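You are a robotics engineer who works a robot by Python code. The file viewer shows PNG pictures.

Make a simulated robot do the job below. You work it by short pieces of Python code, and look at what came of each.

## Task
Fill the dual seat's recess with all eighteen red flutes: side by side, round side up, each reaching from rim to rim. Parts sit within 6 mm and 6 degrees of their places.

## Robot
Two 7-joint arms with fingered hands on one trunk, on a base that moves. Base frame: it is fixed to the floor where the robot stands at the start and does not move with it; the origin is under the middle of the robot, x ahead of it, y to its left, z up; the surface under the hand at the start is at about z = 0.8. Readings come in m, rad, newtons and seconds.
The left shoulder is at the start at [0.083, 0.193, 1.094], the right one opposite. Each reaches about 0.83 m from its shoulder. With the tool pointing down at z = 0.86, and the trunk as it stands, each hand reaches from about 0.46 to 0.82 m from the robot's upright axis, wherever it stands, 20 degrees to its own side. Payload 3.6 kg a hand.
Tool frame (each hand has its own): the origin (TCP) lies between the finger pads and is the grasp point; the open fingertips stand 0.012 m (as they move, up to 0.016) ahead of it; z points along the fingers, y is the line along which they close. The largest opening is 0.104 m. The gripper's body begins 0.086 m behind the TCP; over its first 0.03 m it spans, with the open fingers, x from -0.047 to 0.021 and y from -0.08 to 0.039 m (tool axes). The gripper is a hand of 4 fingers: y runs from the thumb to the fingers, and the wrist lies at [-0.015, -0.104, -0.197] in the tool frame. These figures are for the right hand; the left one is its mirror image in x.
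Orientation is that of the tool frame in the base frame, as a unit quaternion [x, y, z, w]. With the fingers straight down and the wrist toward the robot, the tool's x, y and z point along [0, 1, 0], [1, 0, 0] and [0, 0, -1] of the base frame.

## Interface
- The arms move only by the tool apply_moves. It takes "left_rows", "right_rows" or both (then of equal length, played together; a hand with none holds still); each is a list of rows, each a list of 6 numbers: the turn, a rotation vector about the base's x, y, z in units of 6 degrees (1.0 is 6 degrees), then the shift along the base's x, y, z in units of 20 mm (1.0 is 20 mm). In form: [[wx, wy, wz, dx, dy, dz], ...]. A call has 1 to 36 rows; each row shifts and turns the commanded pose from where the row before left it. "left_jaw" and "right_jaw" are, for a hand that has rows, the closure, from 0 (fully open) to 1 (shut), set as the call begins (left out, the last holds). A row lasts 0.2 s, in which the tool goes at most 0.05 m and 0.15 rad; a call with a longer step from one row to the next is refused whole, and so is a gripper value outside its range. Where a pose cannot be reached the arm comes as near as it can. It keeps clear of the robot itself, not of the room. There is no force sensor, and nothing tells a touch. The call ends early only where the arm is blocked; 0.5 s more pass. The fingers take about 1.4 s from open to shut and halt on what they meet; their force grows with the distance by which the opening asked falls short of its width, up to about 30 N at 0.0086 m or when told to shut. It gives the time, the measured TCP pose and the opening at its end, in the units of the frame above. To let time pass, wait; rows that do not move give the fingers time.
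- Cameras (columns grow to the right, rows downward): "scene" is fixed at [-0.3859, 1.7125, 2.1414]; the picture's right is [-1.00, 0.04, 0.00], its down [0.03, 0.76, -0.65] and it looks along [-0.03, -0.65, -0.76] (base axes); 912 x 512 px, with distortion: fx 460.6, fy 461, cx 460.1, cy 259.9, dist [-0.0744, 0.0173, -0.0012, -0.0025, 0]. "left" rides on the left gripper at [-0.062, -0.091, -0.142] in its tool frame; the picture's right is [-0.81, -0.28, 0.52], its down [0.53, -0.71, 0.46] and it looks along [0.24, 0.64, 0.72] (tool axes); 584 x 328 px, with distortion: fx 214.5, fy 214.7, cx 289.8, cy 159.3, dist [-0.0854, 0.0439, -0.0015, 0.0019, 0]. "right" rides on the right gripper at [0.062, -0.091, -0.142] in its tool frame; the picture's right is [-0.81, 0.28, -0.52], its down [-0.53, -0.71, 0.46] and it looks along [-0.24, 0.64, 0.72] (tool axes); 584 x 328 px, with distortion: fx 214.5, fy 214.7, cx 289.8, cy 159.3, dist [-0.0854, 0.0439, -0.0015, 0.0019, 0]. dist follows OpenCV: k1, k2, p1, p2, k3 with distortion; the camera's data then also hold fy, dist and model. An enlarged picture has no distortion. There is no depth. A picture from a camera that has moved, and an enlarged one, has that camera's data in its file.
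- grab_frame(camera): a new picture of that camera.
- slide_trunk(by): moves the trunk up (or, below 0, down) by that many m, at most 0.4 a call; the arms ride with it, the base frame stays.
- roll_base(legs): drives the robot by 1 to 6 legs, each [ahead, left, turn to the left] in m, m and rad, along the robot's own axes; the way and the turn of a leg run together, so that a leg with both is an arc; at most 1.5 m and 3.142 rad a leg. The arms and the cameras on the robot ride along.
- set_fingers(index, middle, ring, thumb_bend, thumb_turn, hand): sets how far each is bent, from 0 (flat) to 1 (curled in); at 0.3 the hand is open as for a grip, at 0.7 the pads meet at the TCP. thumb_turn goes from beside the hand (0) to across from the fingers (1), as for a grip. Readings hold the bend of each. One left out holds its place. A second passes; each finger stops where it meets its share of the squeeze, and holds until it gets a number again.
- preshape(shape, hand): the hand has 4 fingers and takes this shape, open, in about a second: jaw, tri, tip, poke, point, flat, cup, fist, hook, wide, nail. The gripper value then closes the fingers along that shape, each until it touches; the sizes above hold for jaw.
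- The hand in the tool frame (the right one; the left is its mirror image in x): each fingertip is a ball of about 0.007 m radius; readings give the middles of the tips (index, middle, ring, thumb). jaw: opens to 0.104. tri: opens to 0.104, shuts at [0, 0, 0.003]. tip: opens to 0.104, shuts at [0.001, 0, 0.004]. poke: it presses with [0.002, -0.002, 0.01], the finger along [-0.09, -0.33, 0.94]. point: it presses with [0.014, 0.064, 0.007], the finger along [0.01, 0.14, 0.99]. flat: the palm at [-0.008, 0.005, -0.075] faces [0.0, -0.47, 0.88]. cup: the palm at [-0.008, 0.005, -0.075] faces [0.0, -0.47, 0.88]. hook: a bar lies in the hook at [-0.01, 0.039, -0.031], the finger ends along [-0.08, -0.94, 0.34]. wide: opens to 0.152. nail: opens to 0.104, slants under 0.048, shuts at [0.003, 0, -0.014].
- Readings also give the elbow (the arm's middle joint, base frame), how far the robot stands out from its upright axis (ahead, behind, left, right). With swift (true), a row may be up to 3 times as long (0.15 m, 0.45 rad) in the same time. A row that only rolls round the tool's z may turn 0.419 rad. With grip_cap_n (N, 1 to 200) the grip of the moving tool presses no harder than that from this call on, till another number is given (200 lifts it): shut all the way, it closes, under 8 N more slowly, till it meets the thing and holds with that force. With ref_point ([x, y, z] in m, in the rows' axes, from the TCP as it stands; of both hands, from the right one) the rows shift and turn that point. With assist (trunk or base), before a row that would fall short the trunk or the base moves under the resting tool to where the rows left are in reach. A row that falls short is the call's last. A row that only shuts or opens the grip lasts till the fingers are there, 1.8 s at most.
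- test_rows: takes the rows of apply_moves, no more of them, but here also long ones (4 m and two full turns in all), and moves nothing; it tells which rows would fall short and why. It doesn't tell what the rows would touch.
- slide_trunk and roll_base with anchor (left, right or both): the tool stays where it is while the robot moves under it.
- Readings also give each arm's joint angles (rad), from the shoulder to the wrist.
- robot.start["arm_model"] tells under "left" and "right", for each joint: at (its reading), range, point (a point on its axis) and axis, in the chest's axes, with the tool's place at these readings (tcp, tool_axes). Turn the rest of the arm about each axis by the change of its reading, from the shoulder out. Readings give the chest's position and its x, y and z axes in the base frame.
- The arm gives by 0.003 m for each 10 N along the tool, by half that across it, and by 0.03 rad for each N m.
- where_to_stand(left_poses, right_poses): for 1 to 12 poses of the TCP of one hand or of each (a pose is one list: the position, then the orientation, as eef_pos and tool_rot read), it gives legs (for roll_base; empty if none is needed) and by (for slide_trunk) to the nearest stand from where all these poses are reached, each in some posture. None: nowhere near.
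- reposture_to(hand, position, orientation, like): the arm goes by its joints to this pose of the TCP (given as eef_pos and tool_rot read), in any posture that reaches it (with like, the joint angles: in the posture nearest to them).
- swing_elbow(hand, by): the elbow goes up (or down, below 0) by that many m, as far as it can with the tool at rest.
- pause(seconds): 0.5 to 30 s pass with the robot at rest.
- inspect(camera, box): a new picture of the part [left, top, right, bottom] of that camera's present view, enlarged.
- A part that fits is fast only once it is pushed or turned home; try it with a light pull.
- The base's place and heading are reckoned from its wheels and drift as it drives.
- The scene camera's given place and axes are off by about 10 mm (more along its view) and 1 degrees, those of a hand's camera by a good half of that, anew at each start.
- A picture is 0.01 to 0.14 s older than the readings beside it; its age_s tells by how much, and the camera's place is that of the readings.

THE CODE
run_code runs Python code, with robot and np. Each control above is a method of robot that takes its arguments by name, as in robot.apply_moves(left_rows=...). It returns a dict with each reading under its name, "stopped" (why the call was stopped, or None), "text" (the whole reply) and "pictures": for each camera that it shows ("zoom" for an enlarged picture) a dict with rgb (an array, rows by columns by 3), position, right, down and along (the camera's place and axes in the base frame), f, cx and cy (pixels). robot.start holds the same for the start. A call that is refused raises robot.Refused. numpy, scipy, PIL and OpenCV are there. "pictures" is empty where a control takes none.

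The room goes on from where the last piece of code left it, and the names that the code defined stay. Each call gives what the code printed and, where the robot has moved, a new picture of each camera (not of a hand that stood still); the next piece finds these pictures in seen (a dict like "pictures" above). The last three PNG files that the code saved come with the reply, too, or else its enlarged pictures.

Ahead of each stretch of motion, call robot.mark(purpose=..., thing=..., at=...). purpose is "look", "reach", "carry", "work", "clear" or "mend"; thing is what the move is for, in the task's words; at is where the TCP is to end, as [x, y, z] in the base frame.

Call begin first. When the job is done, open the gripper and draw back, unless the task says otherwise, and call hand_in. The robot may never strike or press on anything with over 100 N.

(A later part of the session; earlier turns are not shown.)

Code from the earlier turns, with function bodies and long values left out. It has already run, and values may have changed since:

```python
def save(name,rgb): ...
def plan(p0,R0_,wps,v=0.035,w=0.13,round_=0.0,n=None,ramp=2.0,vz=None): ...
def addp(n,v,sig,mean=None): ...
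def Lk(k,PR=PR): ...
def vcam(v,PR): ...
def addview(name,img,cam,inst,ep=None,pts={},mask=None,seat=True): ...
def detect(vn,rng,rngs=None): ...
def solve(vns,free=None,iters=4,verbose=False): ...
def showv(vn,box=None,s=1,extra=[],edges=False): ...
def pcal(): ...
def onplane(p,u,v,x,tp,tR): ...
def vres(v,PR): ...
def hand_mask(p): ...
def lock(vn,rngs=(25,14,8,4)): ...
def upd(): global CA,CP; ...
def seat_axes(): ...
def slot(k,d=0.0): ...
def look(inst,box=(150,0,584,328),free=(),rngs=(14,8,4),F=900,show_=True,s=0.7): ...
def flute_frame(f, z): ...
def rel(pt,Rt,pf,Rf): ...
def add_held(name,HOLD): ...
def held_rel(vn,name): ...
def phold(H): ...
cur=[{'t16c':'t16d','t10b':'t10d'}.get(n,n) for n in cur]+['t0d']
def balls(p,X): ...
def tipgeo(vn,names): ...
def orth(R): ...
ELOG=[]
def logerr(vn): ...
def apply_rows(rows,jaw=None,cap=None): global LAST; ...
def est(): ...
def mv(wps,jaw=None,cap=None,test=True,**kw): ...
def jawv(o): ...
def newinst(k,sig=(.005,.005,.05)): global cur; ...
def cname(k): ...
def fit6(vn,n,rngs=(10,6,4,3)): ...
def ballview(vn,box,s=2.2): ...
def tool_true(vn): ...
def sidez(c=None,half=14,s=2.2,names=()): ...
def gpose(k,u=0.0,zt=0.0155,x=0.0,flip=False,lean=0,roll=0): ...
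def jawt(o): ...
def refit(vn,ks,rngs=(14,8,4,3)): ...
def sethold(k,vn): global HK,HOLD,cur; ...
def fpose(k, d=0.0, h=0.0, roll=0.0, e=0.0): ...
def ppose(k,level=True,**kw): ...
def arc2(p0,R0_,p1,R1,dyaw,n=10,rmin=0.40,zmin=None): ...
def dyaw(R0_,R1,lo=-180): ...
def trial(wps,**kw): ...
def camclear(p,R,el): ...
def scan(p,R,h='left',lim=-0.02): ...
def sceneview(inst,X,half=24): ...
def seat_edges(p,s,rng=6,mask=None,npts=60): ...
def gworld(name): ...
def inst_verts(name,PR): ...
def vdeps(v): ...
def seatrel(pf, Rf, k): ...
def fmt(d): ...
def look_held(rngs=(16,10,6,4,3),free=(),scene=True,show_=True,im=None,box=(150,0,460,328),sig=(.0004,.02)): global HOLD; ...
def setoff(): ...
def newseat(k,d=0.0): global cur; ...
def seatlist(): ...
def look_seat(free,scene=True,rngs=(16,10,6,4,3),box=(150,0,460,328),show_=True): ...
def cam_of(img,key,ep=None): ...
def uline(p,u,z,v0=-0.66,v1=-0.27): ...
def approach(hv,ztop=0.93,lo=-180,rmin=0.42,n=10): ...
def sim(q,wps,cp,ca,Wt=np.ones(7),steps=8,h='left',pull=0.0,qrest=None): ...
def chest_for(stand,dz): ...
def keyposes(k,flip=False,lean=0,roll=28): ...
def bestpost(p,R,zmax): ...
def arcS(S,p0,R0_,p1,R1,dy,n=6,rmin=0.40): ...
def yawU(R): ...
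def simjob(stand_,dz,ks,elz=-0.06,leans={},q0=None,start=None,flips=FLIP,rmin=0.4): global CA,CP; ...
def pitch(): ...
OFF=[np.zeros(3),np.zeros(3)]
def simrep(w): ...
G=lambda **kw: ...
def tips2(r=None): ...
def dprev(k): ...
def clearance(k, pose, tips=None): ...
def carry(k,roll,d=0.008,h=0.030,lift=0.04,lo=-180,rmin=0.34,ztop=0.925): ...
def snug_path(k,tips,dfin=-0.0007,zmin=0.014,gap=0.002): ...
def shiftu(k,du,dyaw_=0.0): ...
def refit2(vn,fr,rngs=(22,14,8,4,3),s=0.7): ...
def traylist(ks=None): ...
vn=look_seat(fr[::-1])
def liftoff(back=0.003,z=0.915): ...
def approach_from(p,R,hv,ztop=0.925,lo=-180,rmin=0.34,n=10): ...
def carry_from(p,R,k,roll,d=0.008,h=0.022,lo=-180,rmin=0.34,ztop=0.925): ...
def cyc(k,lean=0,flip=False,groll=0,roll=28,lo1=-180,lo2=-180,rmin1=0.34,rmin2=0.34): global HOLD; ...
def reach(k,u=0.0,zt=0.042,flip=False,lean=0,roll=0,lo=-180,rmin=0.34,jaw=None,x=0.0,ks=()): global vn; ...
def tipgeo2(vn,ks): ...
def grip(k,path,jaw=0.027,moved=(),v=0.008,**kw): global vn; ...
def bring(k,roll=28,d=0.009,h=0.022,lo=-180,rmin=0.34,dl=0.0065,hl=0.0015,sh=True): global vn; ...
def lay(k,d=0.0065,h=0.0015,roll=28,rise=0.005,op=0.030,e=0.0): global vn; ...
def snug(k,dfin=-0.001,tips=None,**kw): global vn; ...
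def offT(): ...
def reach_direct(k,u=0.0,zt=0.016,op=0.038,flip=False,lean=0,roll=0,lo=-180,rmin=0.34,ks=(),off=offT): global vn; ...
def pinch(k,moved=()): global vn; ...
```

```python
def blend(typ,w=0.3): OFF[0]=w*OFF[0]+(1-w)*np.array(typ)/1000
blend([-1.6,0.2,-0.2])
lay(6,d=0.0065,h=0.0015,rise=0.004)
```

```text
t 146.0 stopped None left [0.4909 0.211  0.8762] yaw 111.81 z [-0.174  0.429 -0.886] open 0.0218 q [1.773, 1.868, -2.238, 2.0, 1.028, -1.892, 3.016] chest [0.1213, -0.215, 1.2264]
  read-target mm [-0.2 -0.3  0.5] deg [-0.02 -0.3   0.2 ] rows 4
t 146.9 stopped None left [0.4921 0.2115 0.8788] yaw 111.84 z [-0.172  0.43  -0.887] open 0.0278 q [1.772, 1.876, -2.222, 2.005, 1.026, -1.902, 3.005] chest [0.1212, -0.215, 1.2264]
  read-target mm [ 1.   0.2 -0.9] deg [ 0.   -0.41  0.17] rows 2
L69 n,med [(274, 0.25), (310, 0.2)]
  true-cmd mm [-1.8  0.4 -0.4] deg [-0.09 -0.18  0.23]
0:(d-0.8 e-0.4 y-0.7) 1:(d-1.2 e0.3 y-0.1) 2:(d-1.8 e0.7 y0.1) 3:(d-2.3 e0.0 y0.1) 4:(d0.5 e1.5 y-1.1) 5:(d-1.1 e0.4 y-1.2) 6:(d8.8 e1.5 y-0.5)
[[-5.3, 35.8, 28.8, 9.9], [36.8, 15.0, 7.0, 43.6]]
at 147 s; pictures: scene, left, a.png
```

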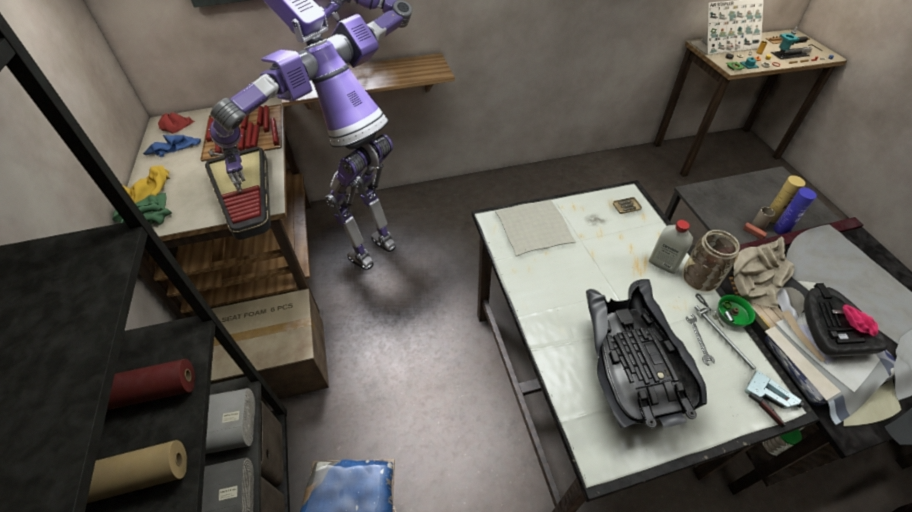

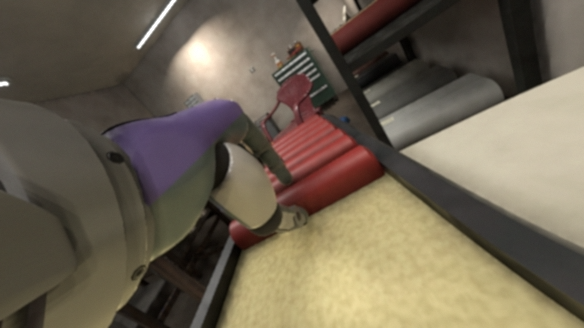

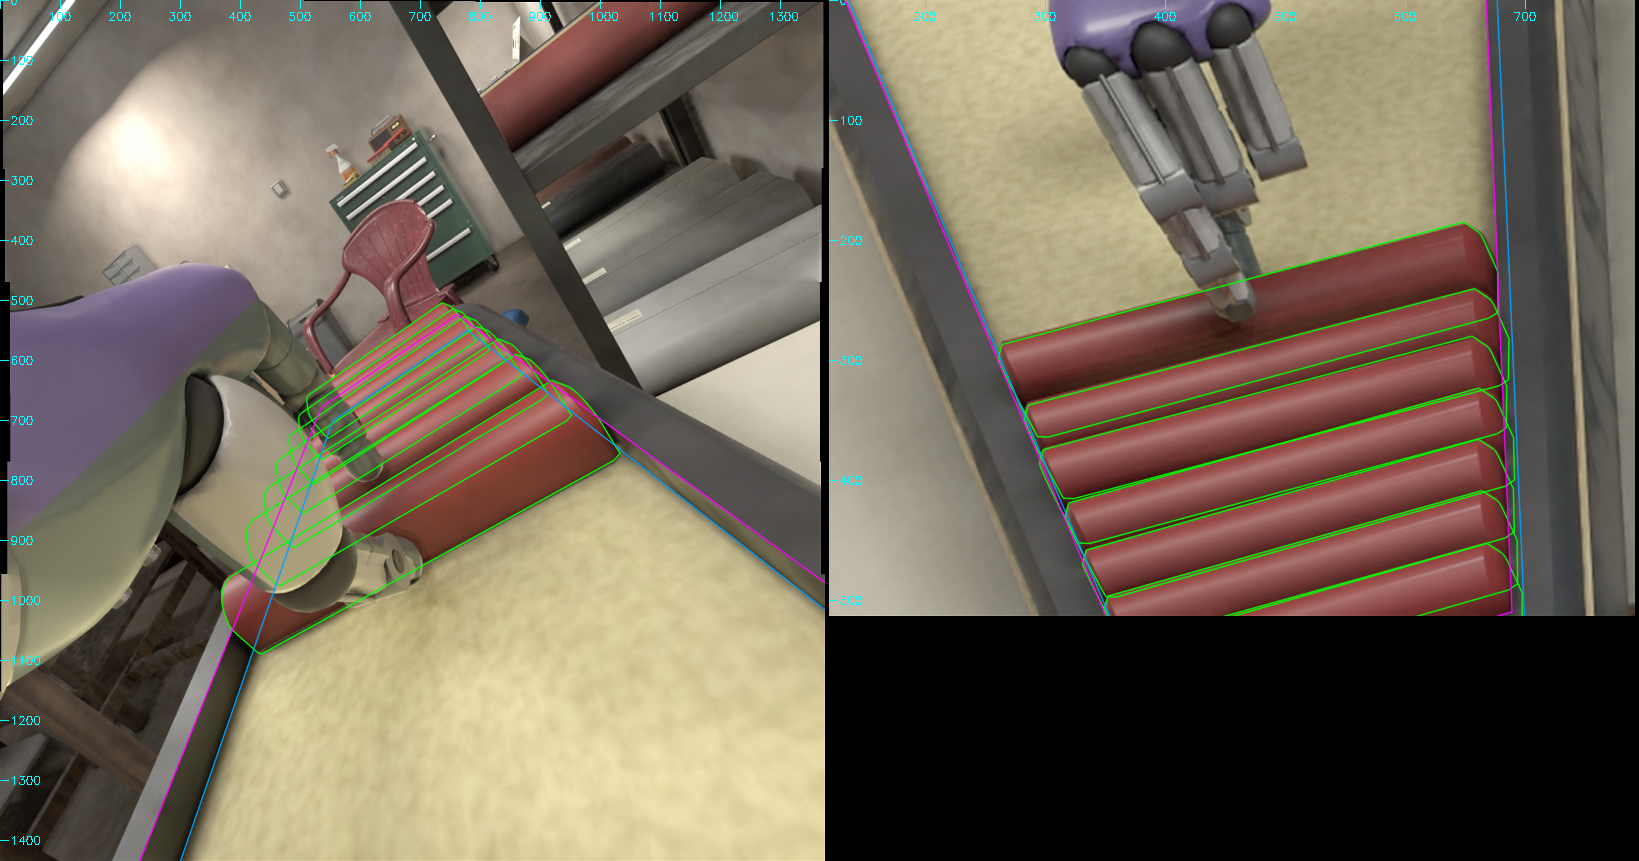

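```python
snug(6,dfin=-0.0012)
traylist()
for kw in (dict(),dict(lean=-10),dict(lean=10),dict(roll=22),dict(flip=True,lo1=-360),dict(flip=True,lo1=0),dict(flip=True,lo1=0,lo2=-360)):
    print(kw); w1,w2=cyc(7,**kw)
    for nm,ww in (('all',w1+w2),):
        rows=plan(*est(),ww,n=36)
        try: print('   ',robot.test_rows(left_rows=rows)['text'].split('\n')[0][:300])
        except Exception as e: print('   ',e)
```

```text
snug shift 17.6 dz 1.4 [[-22.9, 37.2, 30.2, 2.0], [19.2, 16.5, 8.5, 25.9]]
t 148.2 stopped None left [0.4847 0.2266 0.8793] yaw 111.80 z [-0.173  0.427 -0.887] open 0.0313 q [1.614, 1.89, -2.131, 2.004, 1.03, -1.827, 3.005] chest [0.1211, -0.215, 1.2268]
  read-target mm [ 0.1 -1.3 -1.5] deg [-0.09 -0.06 -0.03] rows 5
L71 n,med [(294, 0.25), (309, 0.18)]
  true-cmd mm [-1.5  0.7 -0.8] deg [-0.02 -0.3   0.19]
0:(d-0.8 e-0.4 y-0.7) 1:(d-1.2 e0.3 y-0.1) 2:(d-1.8 e0.7 y0.1) 3:(d-2.3 e0.0 y0.1) 4:(d0.2 e1.5 y-1.3) 5:(d-1.0 e0.6 y-1.8) 6:(d-1.3 e1.4 y-1.5)
[[-23.2, 36.6, 29.6, 1.3], [17.5, 15.8, 7.8, 24.1]]
7:(0.4768,-0.5569,9.4) 8:(0.5622,-0.3611,11.6) 9:(0.5553,-0.5499,8.6) 10:(0.4967,-0.3693,8.0) 11:(0.7286,-0.5066,12.2) 12:(0.6022,-0.3744,11.5) 13:(0.6374,-0.3688,11.6) 14:(0.6762,-0.3811,14.3) 15:(0.5249,-0.3846,10.1) 16:(0.4015,-0.3879,16.2) 17:(0.4446,-0.5237,12.7)
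{}
7 0 reach err 0.000 minmargin 0.00 cam 0.092 elz 1.13 | end m 0.41 cam 0.092 [ 1.68  0.47 -1.78  1.58  0.73 -1.59  2.19]
7 0 carry err 0.013 minmargin 0.00 cam 0.092 elz 1.18 | end m 0.00 cam 0.092 [ 1.98  1.92 -2.34  2.02  0.97 -2.    2.97]
    left hand would fall short: row 30, 31, 32, 33, 34, 35, 36 (row 30: joint 3, 6 at its end (1 is at the shoulder); short by 0.018 m and 0.052 rad; another posture of the arm reaches the last pose; with assist the robot looks for a place from which the rows are in reach)
{'lean': -10}
7 -10 reach err 0.000 minmargin 0.00 cam 0.092 elz 1.12 | end m 0.50 cam 0.092 [ 1.65  0.56 -1.79  1.72  0.6  -1.51  2.34]
7 -10 carry err 0.028 minmargin 0.00 cam 0.092 elz 1.17 | end m 0.00 cam 0.092 [ 2.04  2.02 -2.41  2.11  0.74 -2.01  3.  ]
    left hand would fall short: row 33, 34, 35, 36 (row 33: joint 6, 7 at its end (1 is at the shoulder); short by 0.045 m and 0.122 rad; another posture of the arm reaches the last pose; with assist the robot looks for a place from which the rows are in reach)
{'lean': 10}
7 10 reach err 0.000 minmargin 0.00 cam 0.092 elz 1.13 | end m 0.34 cam 0.092 [ 1.69  0.37 -1.79  1.42  0.84 -1.67  2.04]
7 10 carry err 0.024 minmargin 0.00 cam 0.092 elz 1.18 | end m 0.04 cam 0.092 [ 0.08  1.86 -0.86  1.89  1.49 -1.5   2.96]
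    left hand would fall short: row 30, 31, 32, 33, 34, 35, 36 (row 30: joint 3, 6 at its end (1 is at the shoulder); short by 0.022 m and 0.07 rad; another posture of the arm reaches the last pose; with assist the robot looks for a place from which the rows are in reach)
{'roll': 22}
7 0 reach err 0.000 minmargin 0.00 cam 0.092 elz 1.13 | end m 0.41 cam 0.092 [ 1.68  0.47 -1.78  1.58  0.73 -1.59  2.19]
7 0 carry err 0.000 minmargin 0.00 cam 0.092 elz 1.18 | end m 0.06 cam 0.092 [ 1.8   1.97 -2.18  2.06  1.   -1.87  2.95]
    every row is in reach
{'flip': True, 'lo1': -360}
7 0 reach err 0.000 minmargin 0.00 cam 0.062 elz 1.12 | end m 0.52 cam 0.075 [ 1.65  0.35 -1.61  0.66  2.11 -1.49 -2.03]
7 0 carry err 0.000 minmargin 0.11 cam 0.061 elz 1.17 | end m 0.14 cam 0.081 [ 1.76  2.42 -1.95  1.89  1.73 -0.94 -1.1 ]
    every row is in reach
{'flip': True, 'lo1': 0}
7 0 reach err 0.338 minmargin 0.00 cam 0.047 elz 1.09 | end m 0.00 cam 0.067 [ 1.5   0.42 -1.34  0.23  2.   -1.7   3.  ]
7 0 carry err 0.483 minmargin 0.00 cam 0.007 elz 1.10 | end m 0.00 cam 0.092 [ 1.25  1.69 -2.2   0.1   2.86 -2.01  3.  ]
    left hand would fall short: row 3, 4, 5, 6, 7, 8, 9, 10, 11, 12, 13, 14, 15, 16, 17, 18, 19, 20, 21, 22, 23, 24, 25, 26, 27, 28, 29, 30, 31, 32, 33, 34, 35, 36 (row 3: joint 6, 7 at its end (1 is at the shoulder); short by 0.034 m and 0.087 rad; another posture of the arm reaches the last pose; with
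{'flip': True, 'lo1': 0, 'lo2': -360}
7 0 reach err 0.338 minmargin 0.00 cam 0.047 elz 1.09 | end m 0.00 cam 0.067 [ 1.5   0.42 -1.34  0.23  2.   -1.7   3.  ]
7 0 carry err 0.314 minmargin 0.00 cam 0.046 elz 1.12 | end m 0.01 cam 0.089 [ 0.33  1.36 -0.83  0.04  2.62 -1.76 -1.94]
    left hand would fall short: row 3, 4, 5, 6, 7, 8, 9, 10, 11, 12, 13, 14, 15, 16, 17, 18, 19, 20, 21, 22 (row 3: joint 6, 7 at its end (1 is at the shoulder); short by 0.068 m and 0.192 rad; another posture of the arm reaches the last pose; with assist the robot looks for a place from which the rows
at 148 s; pictures: scene, left, a.png
```

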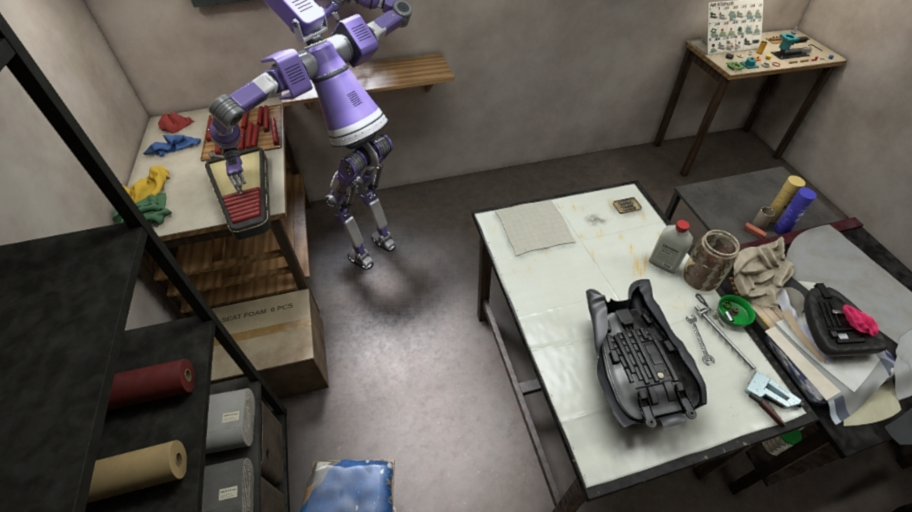

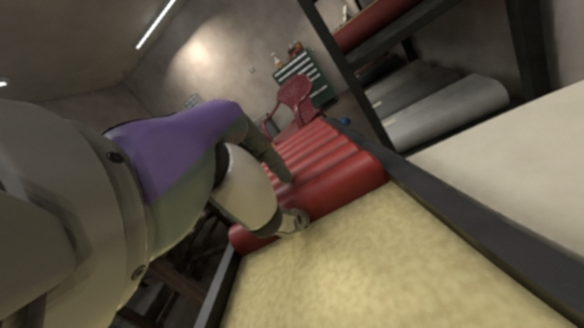

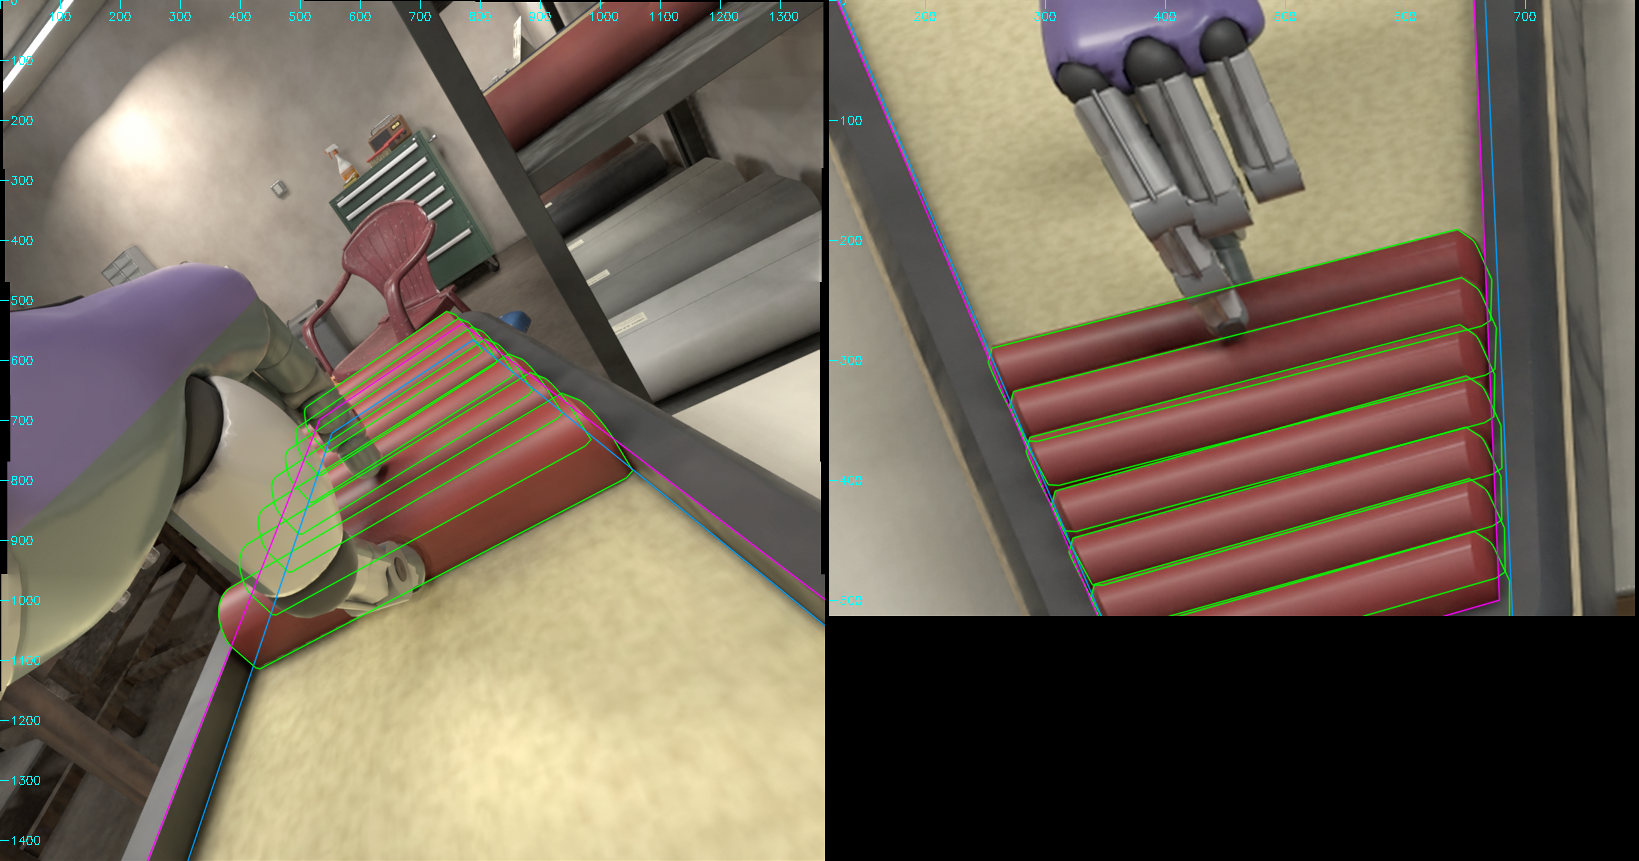

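```python
k=7
offT()
reach(7,u=0.0065,zt=0.044,ks=(17,7))
```

```text
sim: err 0.000 minmargin 0.00 cam 0.092 elz 1.14 | end m 0.37 cam 0.092 [ 1.72  0.5  -1.75  1.63  0.77 -1.64  2.16]
t 153.4 stopped None left [ 0.5877 -0.447   0.853 ] yaw 9.66 z [-0.     0.003 -1.   ] open 0.0313 q [1.709, 0.501, -1.745, 1.625, 0.761, -1.641, 2.157] chest [0.1215, -0.2149, 1.2268]
  read-target mm [ 0.2 -0.4 -0.8] deg [0.16 0.01 0.29] rows 24
L73 n 505 med 0.25 true-read mm [0.3 2.1 0.3] deg [-0.04 -0.09 -0.16] sd [0.2 0.1 0.1]
  true-cmd mm [-1.2  2.5 -0.9] deg [ 0.03 -0.06  0.18]
   t17_169 index/thumb (across,along,up) [[63.0, -33.7, 26.3], [17.4, -30.7, 26.6]]
   t7_170 index/thumb (across,along,up) [[31.4, 1.9, 26.3], [-14.3, 2.2, 26.6]]
[[-0.0004, 0.0229, 0.004], [0.0, -0.0228, 0.0036]]
at 153 s; pictures: scene, left, a.png
```

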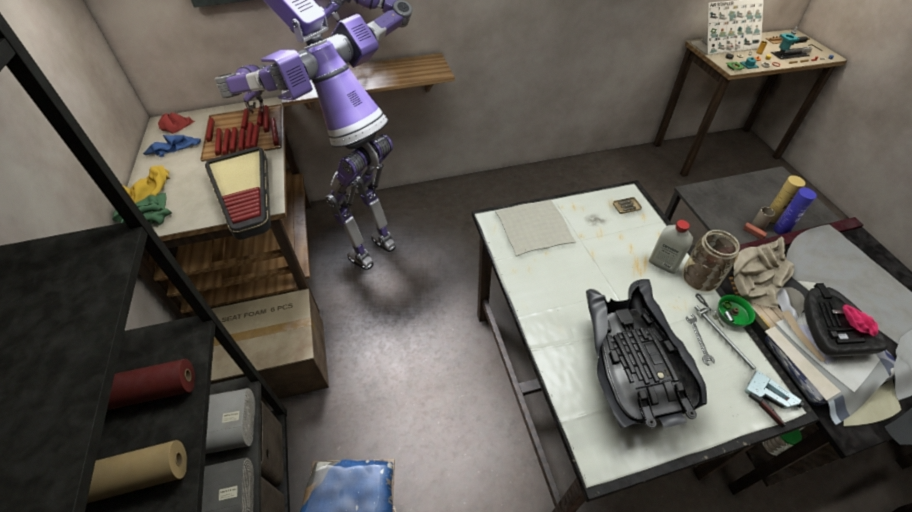

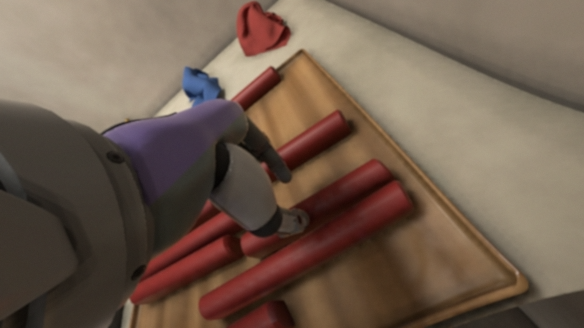

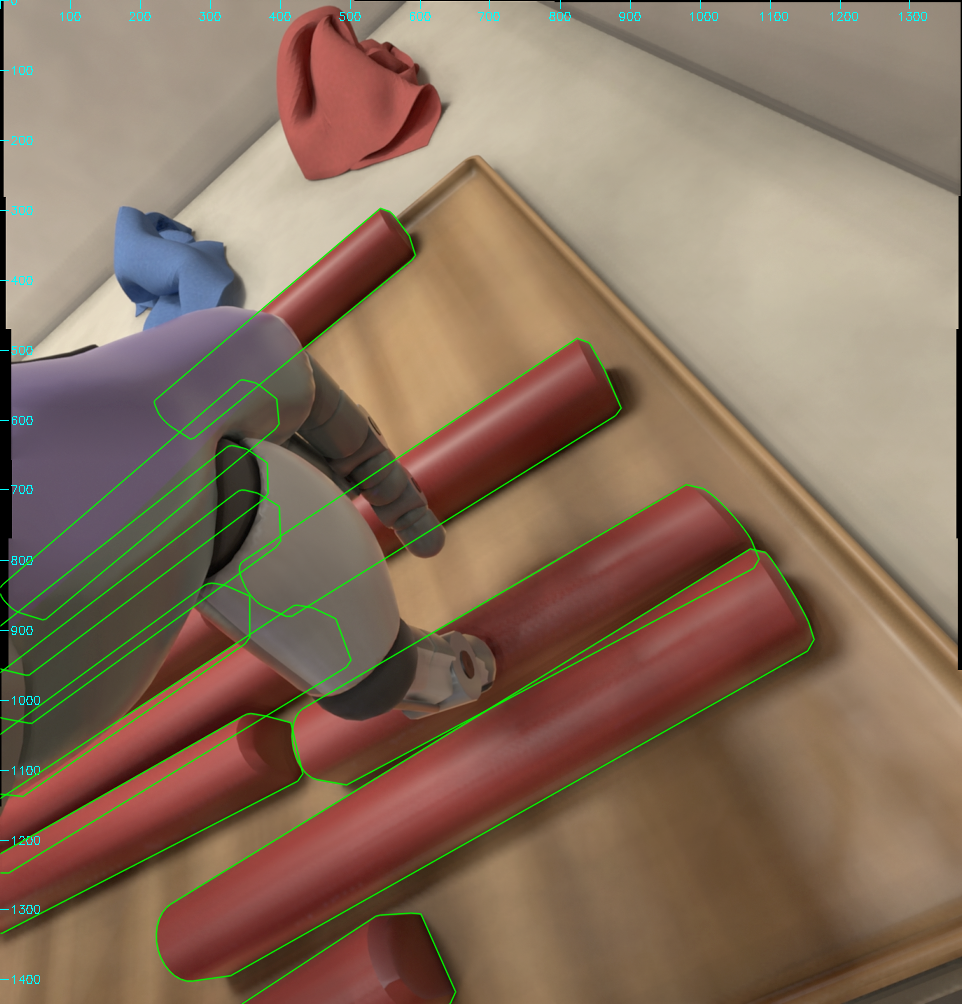

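```python
def grip2(k,path,own=0.0,jaw=None,moved=(),v=0.005,**kw):
    mv([gpose(k,u=u/1000,zt=z/1000,**kw) for u,z in path],jaw=None if jaw is None else jawv(jaw),v=v,ramp=1)
    if own: shiftu(k,own/1000)
    pinch(k,moved)
blend([-1.6,1.2,-0.5],0.5)
grip2(7,[(6,30.5),(11,28),(17,26),(13.5,21),(12.8,16)],own=13,moved=[(17,0,0),(15,0,0)],v=[0.008,0.004,0.005,0.005,0.005])
```

```text
t 155.5 stopped None left [ 0.5927 -0.448   0.8249] yaw 9.08 z [ 0.003  0.003 -1.   ] open 0.0312 q [1.677, 0.485, -1.778, 1.562, 0.731, -1.573, 2.159] chest [0.12, -0.2148, 1.2257]
  read-target mm [-1.  -2.4 -0.9] deg [ 0.17 -0.15 -0.28] rows 8
t 156.8 stopped None left [ 0.5925 -0.4481  0.8247] yaw 9.08 z [-0.     0.003 -1.   ] open 0.0207 q [1.677, 0.485, -1.778, 1.562, 0.731, -1.573, 2.159] chest [0.12, -0.2148, 1.2257]
[[-0.0001, 0.0176, 0.004], [-0.0002, -0.018, 0.0026]]
L74 n 506 med 0.2 true-read mm [0.5 2.8 0.7] deg [-0.08 -0.07 -0.04] sd [0.2 0.1 0.1]
  true-cmd mm [-2.1  2.2 -1.1] deg [ 0.12 -0.12 -0.15]
   t17_173 index/thumb (across,along,up) [[63.7, -34.3, -1.6], [28.2, -32.3, -0.3]]
   t15_174 index/thumb (across,along,up) [[-12.3, -173.2, -1.6], [-47.9, -172.6, -0.3]]
   t7_175 index/thumb (across,along,up) [[18.5, 1.0, -1.6], [-17.1, 0.6, -0.3]]
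7:(0.4892,-0.5573,8.5) 15:(0.5248,-0.3846,10.1) 17:(0.4436,-0.5238,12.4)
at 157 s; pictures: scene, left, a.png
```

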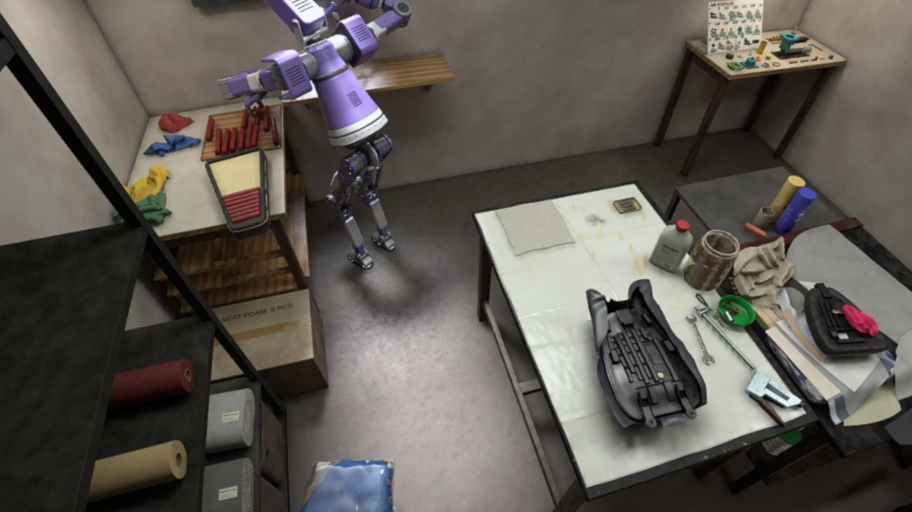

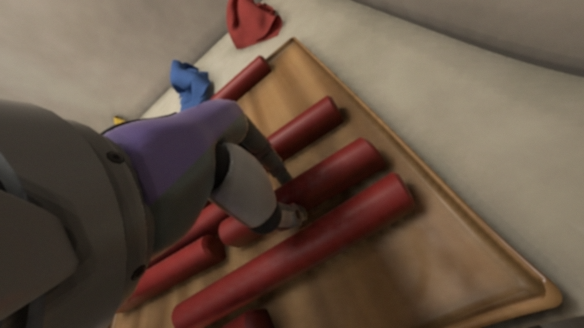

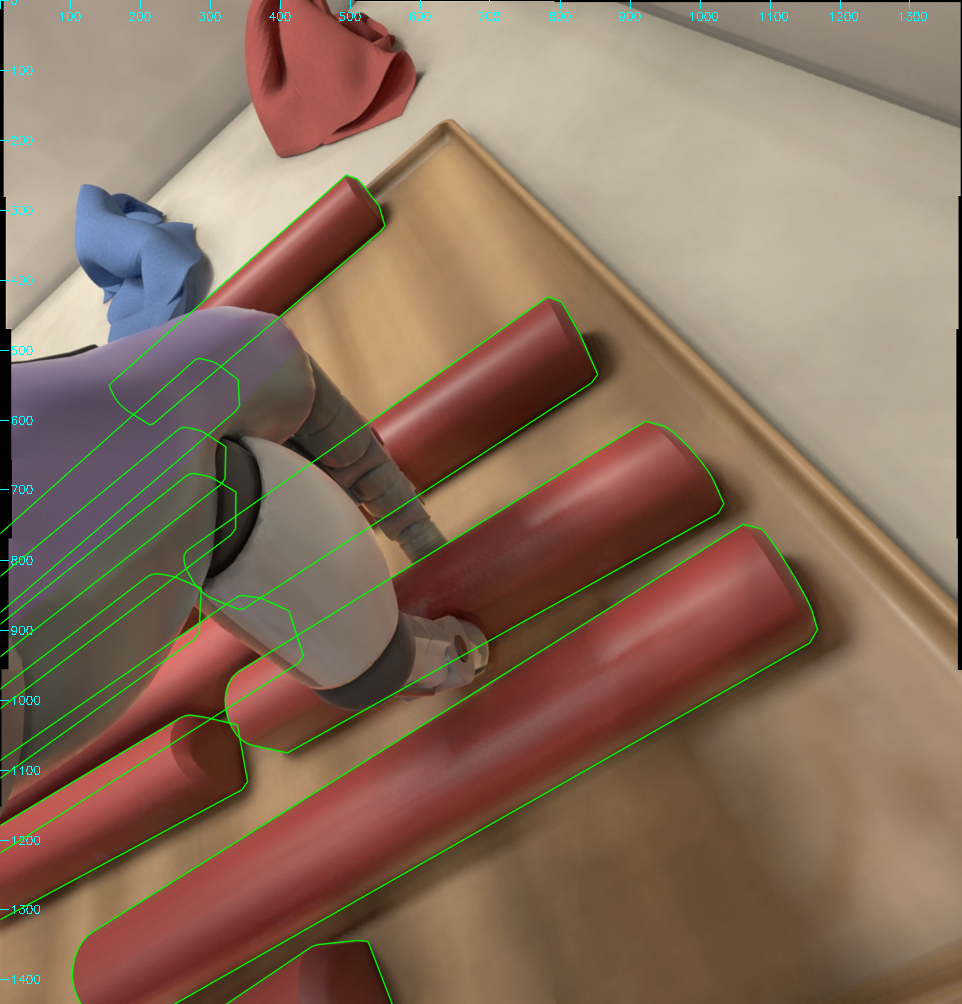

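```python
blend([-1.8,0.5,-0.4],0.0)
bring(7,roll=22,d=0.009,dl=0.008)
```

```text
hold axis centre mm [-0.9 -0.9  2.9] across [-0.009  1.     0.001] along [1.    0.009 0.001] up [ 0.001  0.001 -1.   ]
sim: err 0.000 minmargin 0.01 cam 0.092 elz 1.18 | end m 0.02 cam 0.092 [ 1.74  1.93 -2.08  2.08  1.07 -1.92  2.99]
t 162.1 stopped None left [0.4992 0.1882 0.8949] yaw 112.24 z [-0.138  0.345 -0.928] open 0.0206 q [1.62, 1.913, -1.998, 2.086, 1.098, -1.869, 3.012] chest [0.12, -0.2147, 1.2262]
  read-target mm [ 0.   0.6 -0.2] deg [-0.21 -0.13 -0.1 ] rows 24
L75 n,med [(291, 0.22), (316, 0.26)] sd [0.3 0.2 0.2]
  true-cmd mm [-2.6  2.5 -0.2] deg [-0.19 -0.06 -0.06]
hold axis centre mm [-1.2 -1.1  2.8] across [-0.003  1.    -0.01 ] along [ 1.     0.003 -0.004] up [-0.004 -0.01  -1.   ]
  in seat: d=6.9 h=22.2 e=0.3 roll=22.3 pitch=-0.0 yaw=0.4
[[-3.  26.4 19.4  6.9]
 [30.6 14.7  6.7 37.6]]
at 162 s; pictures: scene, left, a.png
```

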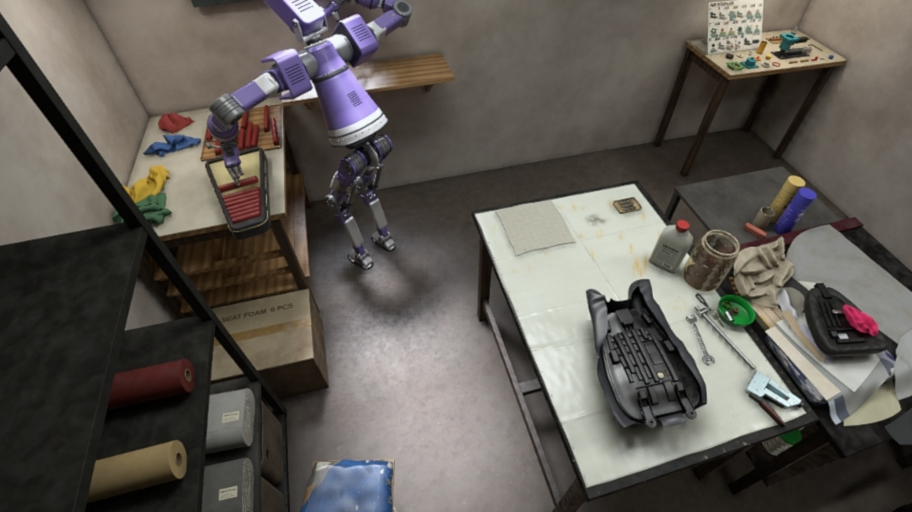

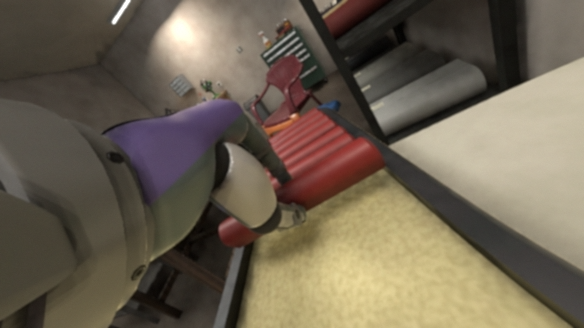

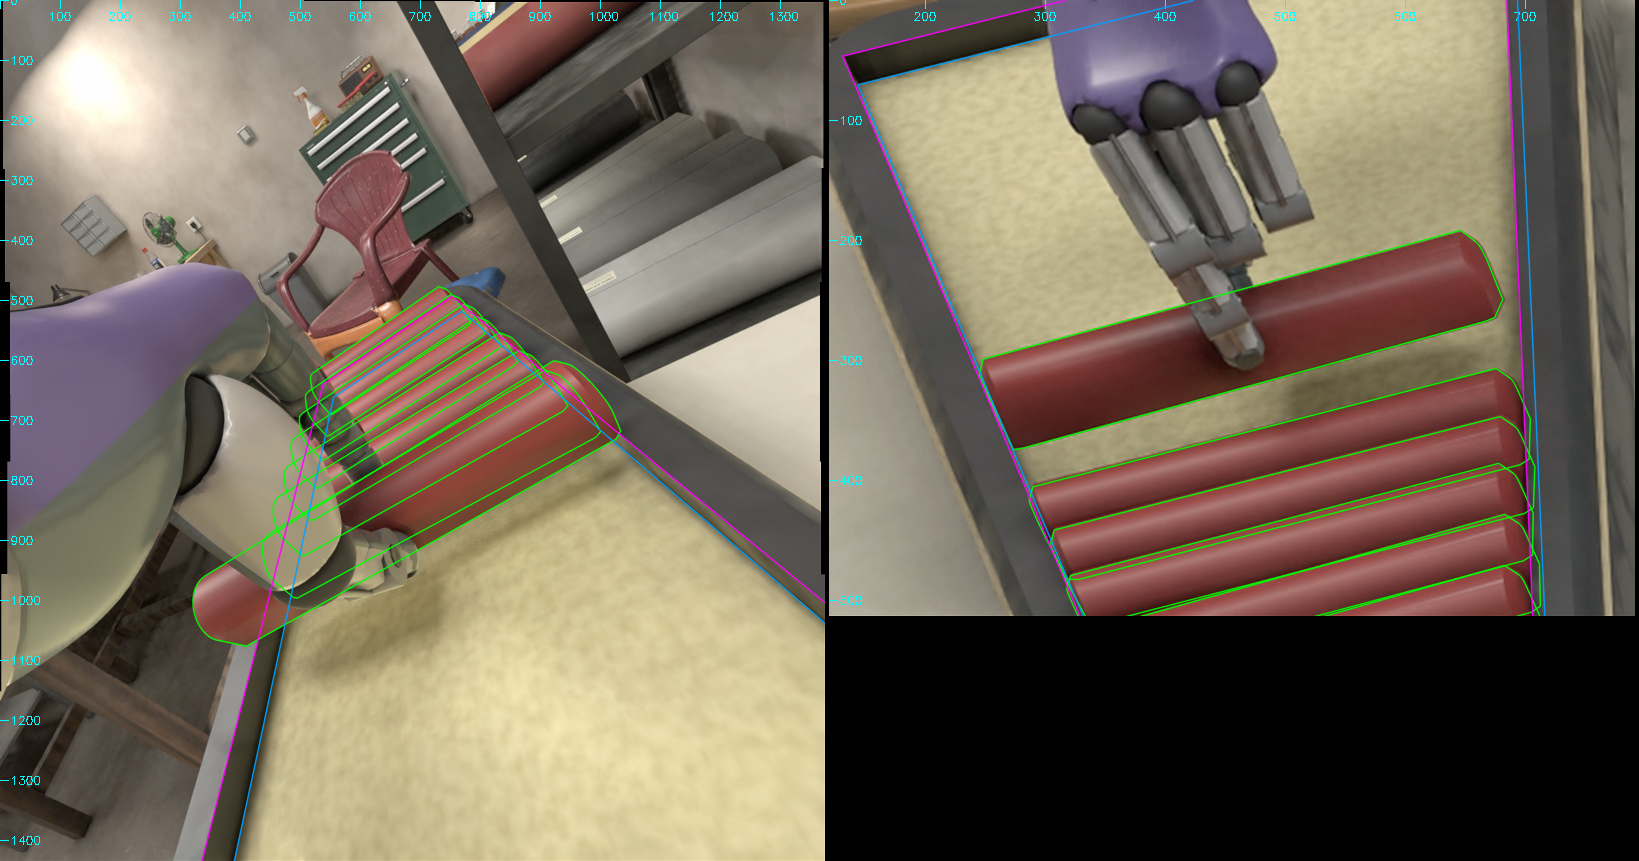

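```python
blend([-1.6,0.3,-0.3])
lay(7,d=0.007,h=0.0015,roll=22,rise=0.005,e=-0.0004)
```

```text
t 163.5 stopped None left [0.4987 0.189  0.8732] yaw 112.02 z [-0.133  0.343 -0.93 ] open 0.0206 q [1.806, 1.892, -2.203, 2.039, 1.044, -1.862, 3.012] chest [0.1197, -0.2149, 1.2295]
  read-target mm [ 1.  -0.4 -1.3] deg [0.11 0.   0.03] rows 4
t 164.3 stopped None left [0.4986 0.1883 0.8793] yaw 112.02 z [-0.133  0.343 -0.93 ] open 0.0248 q [1.803, 1.906, -2.183, 2.053, 1.042, -1.878, 3.004] chest [0.1199, -0.215, 1.2295]
  read-target mm [ 0.9 -1.1 -0.2] deg [0.11 0.   0.03] rows 2
L77 n,med [(316, 0.24), (317, 0.2)]
  true-cmd mm [-1.2  1.  -0.6] deg [-0.12 -0.21  0.05]
0:(d-0.8 e-0.4 y-0.7) 1:(d-1.2 e0.3 y-0.1) 2:(d-1.8 e0.7 y0.1) 3:(d-2.3 e0.0 y0.1) 4:(d0.2 e1.5 y-1.3) 5:(d-1.0 e0.6 y-1.8) 6:(d-1.3 e1.4 y-1.5) 7:(d8.0 e0.0 y-0.1)
[[-8.6, 33.2, 26.2, 5.9], [35.4, 17.1, 9.1, 42.4]]
at 164 s; pictures: scene, left, a.png
```

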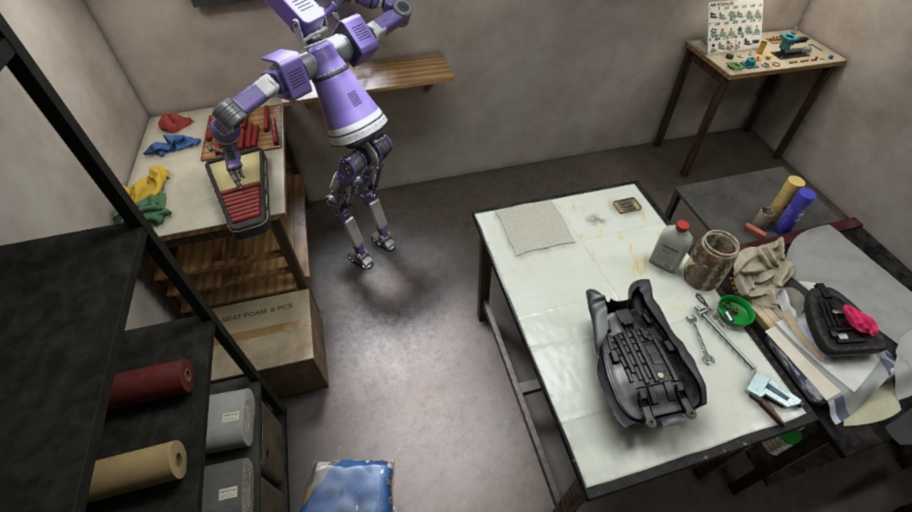

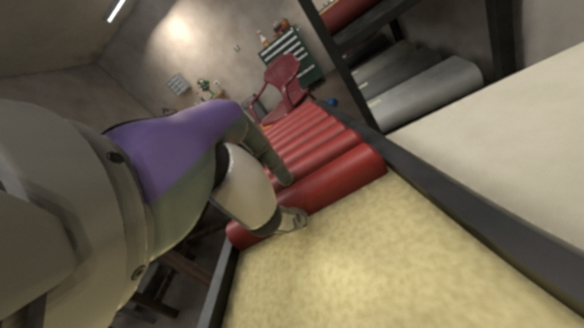

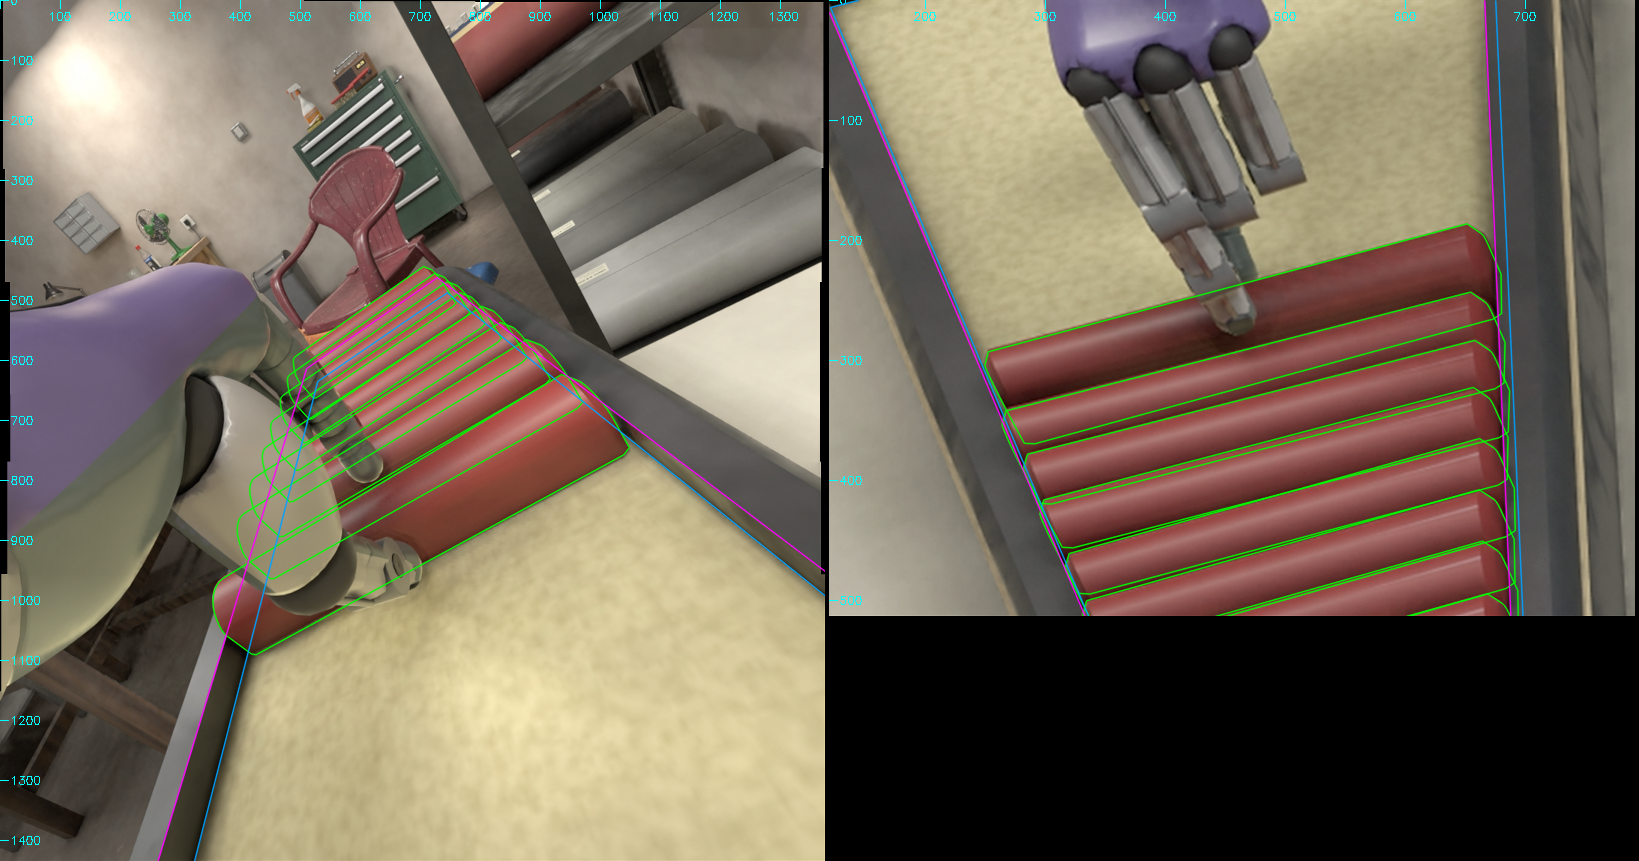

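```python
snug(7,dfin=-0.0018)
w1,w2=cyc(8)
```

```text
snug shift 16.8 dz 4.3 [[-25.5, 37.6, 30.6, 2.0], [18.6, 21.4, 13.4, 25.8]]
t 165.8 stopped None left [0.4926 0.2044 0.8829] yaw 112.11 z [-0.132  0.34  -0.931] open 0.0297 q [1.717, 1.951, -2.121, 2.061, 1.026, -1.841, 2.972] chest [0.1198, -0.216, 1.2284]
  read-target mm [ 0.  -0.8 -0.7] deg [-0.09  0.11  0.02] rows 5
L79 n,med [(332, 0.22), (315, 0.2)]
  true-cmd mm [-1.2  1.7 -0.6] deg [-0.07 -0.15  0.13]
0:(d-0.8 e-0.4 y-0.7) 1:(d-1.2 e0.3 y-0.1) 2:(d-1.8 e0.7 y0.1) 3:(d-2.3 e0.0 y0.1) 4:(d0.2 e1.5 y-1.3) 5:(d-1.0 e0.6 y-1.7) 6:(d-1.4 e1.4 y-1.4) 7:(d-1.6 e0.1 y-0.7)
[[-26.2, 37.7, 30.7, 2.1], [16.8, 21.8, 13.8, 24.2]]
8 0 reach err 0.000 minmargin 0.03 cam 0.092 elz 1.16 | end m 0.45 cam 0.092 [ 1.64  1.12 -1.88  2.06  0.54 -1.46  2.19]
8 0 carry err 0.000 minmargin 0.14 cam 0.075 elz 1.20 | end m 0.16 cam 0.080 [ 1.83  2.4  -1.95  1.93  1.65 -0.99 -0.99]
at 166 s; pictures: scene, left, a.png
```

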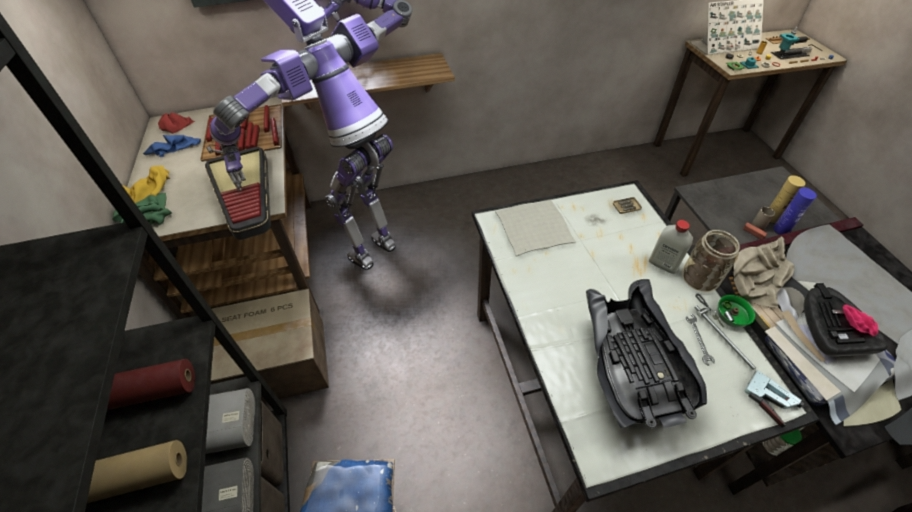

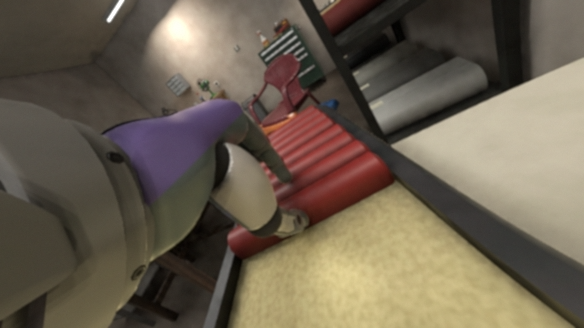

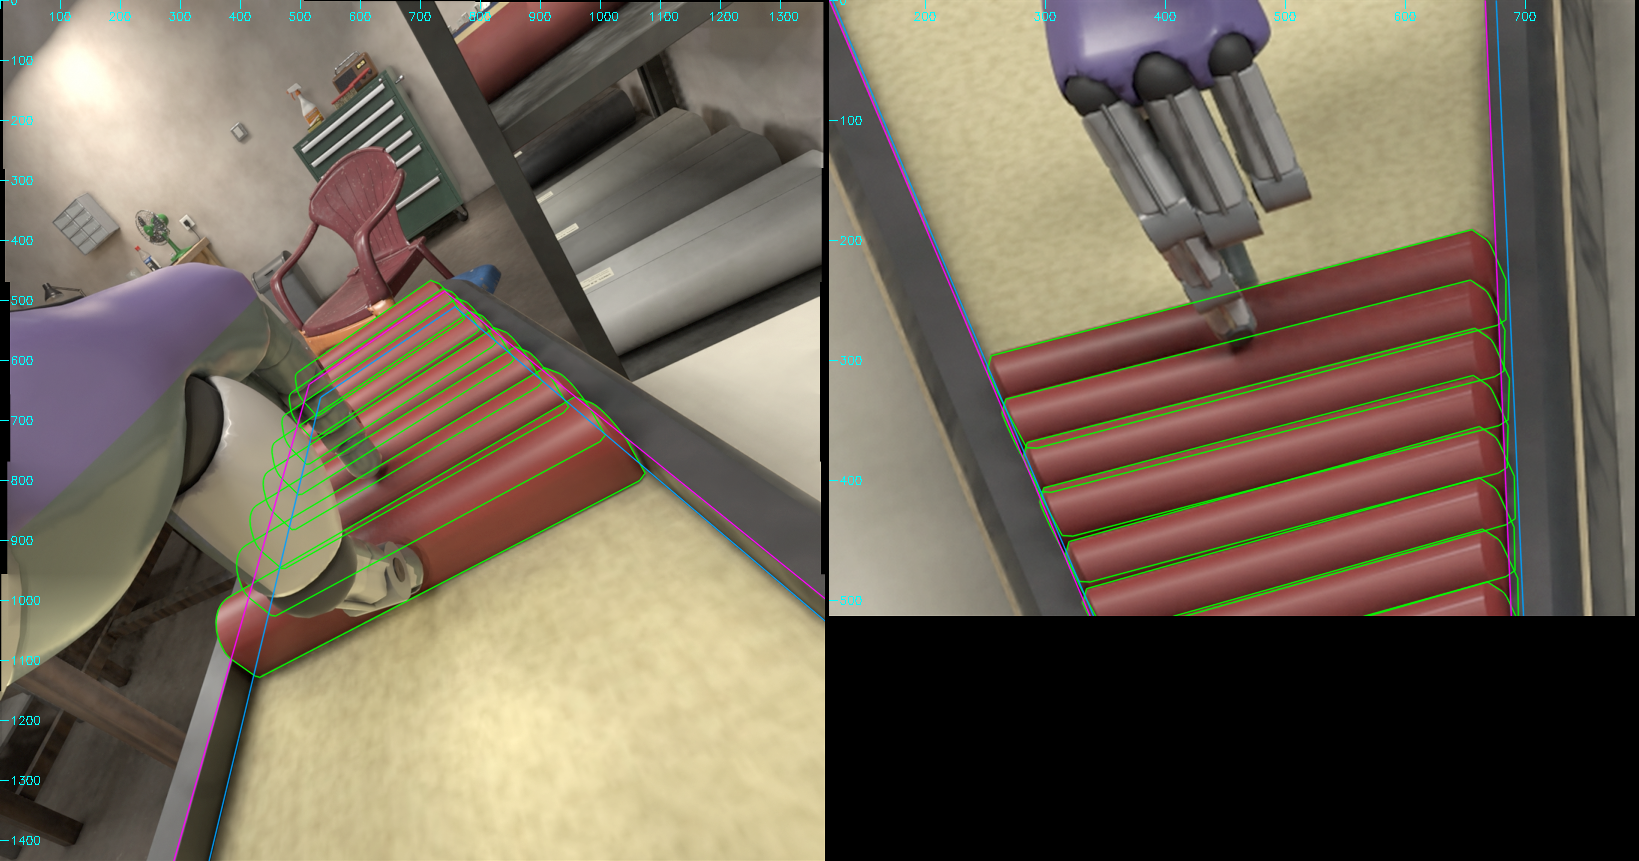

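```python
k=8
offT()
reach(8,u=0.003,zt=0.042,ks=(15,8,12))
```

```text
sim: err 0.000 minmargin 0.03 cam 0.092 elz 1.17 | end m 0.40 cam 0.092 [ 1.69  1.16 -1.85  2.11  0.59 -1.5   2.14]
t 170.4 stopped None left [ 0.6267 -0.2389  0.8512] yaw 11.77 z [ 0.  0. -1.] open 0.0297 q [1.686, 1.154, -1.834, 2.115, 0.59, -1.513, 2.14] chest [0.1224, -0.2163, 1.2252]
  read-target mm [-1.2 -0.9 -0.6] deg [0.   0.   0.16] rows 21
L81 n 744 med 0.26 true-read mm [ 1.6  0.2 -0.2] deg [ 0.29 -0.2  -0.08] sd [0.2 0.1 0. ]
  true-cmd mm [-1.3  0.1 -1.2] deg [ 0.19 -0.18  0.12]
   t15_185 index/thumb (across,along,up) [[64.3, 25.6, 24.3], [18.4, 22.8, 25.1]]
   t8_186 index/thumb (across,along,up) [[27.5, 0.4, 24.3], [-18.4, -1.2, 25.1]]
   t12_187 index/thumb (across,along,up) [[-12.5, 13.7, 24.3], [-58.4, 11.9, 25.1]]
[[0.0006, 0.023, 0.0037], [-0.001, -0.0229, 0.0027]]
at 170 s; pictures: scene, left, a.png
```

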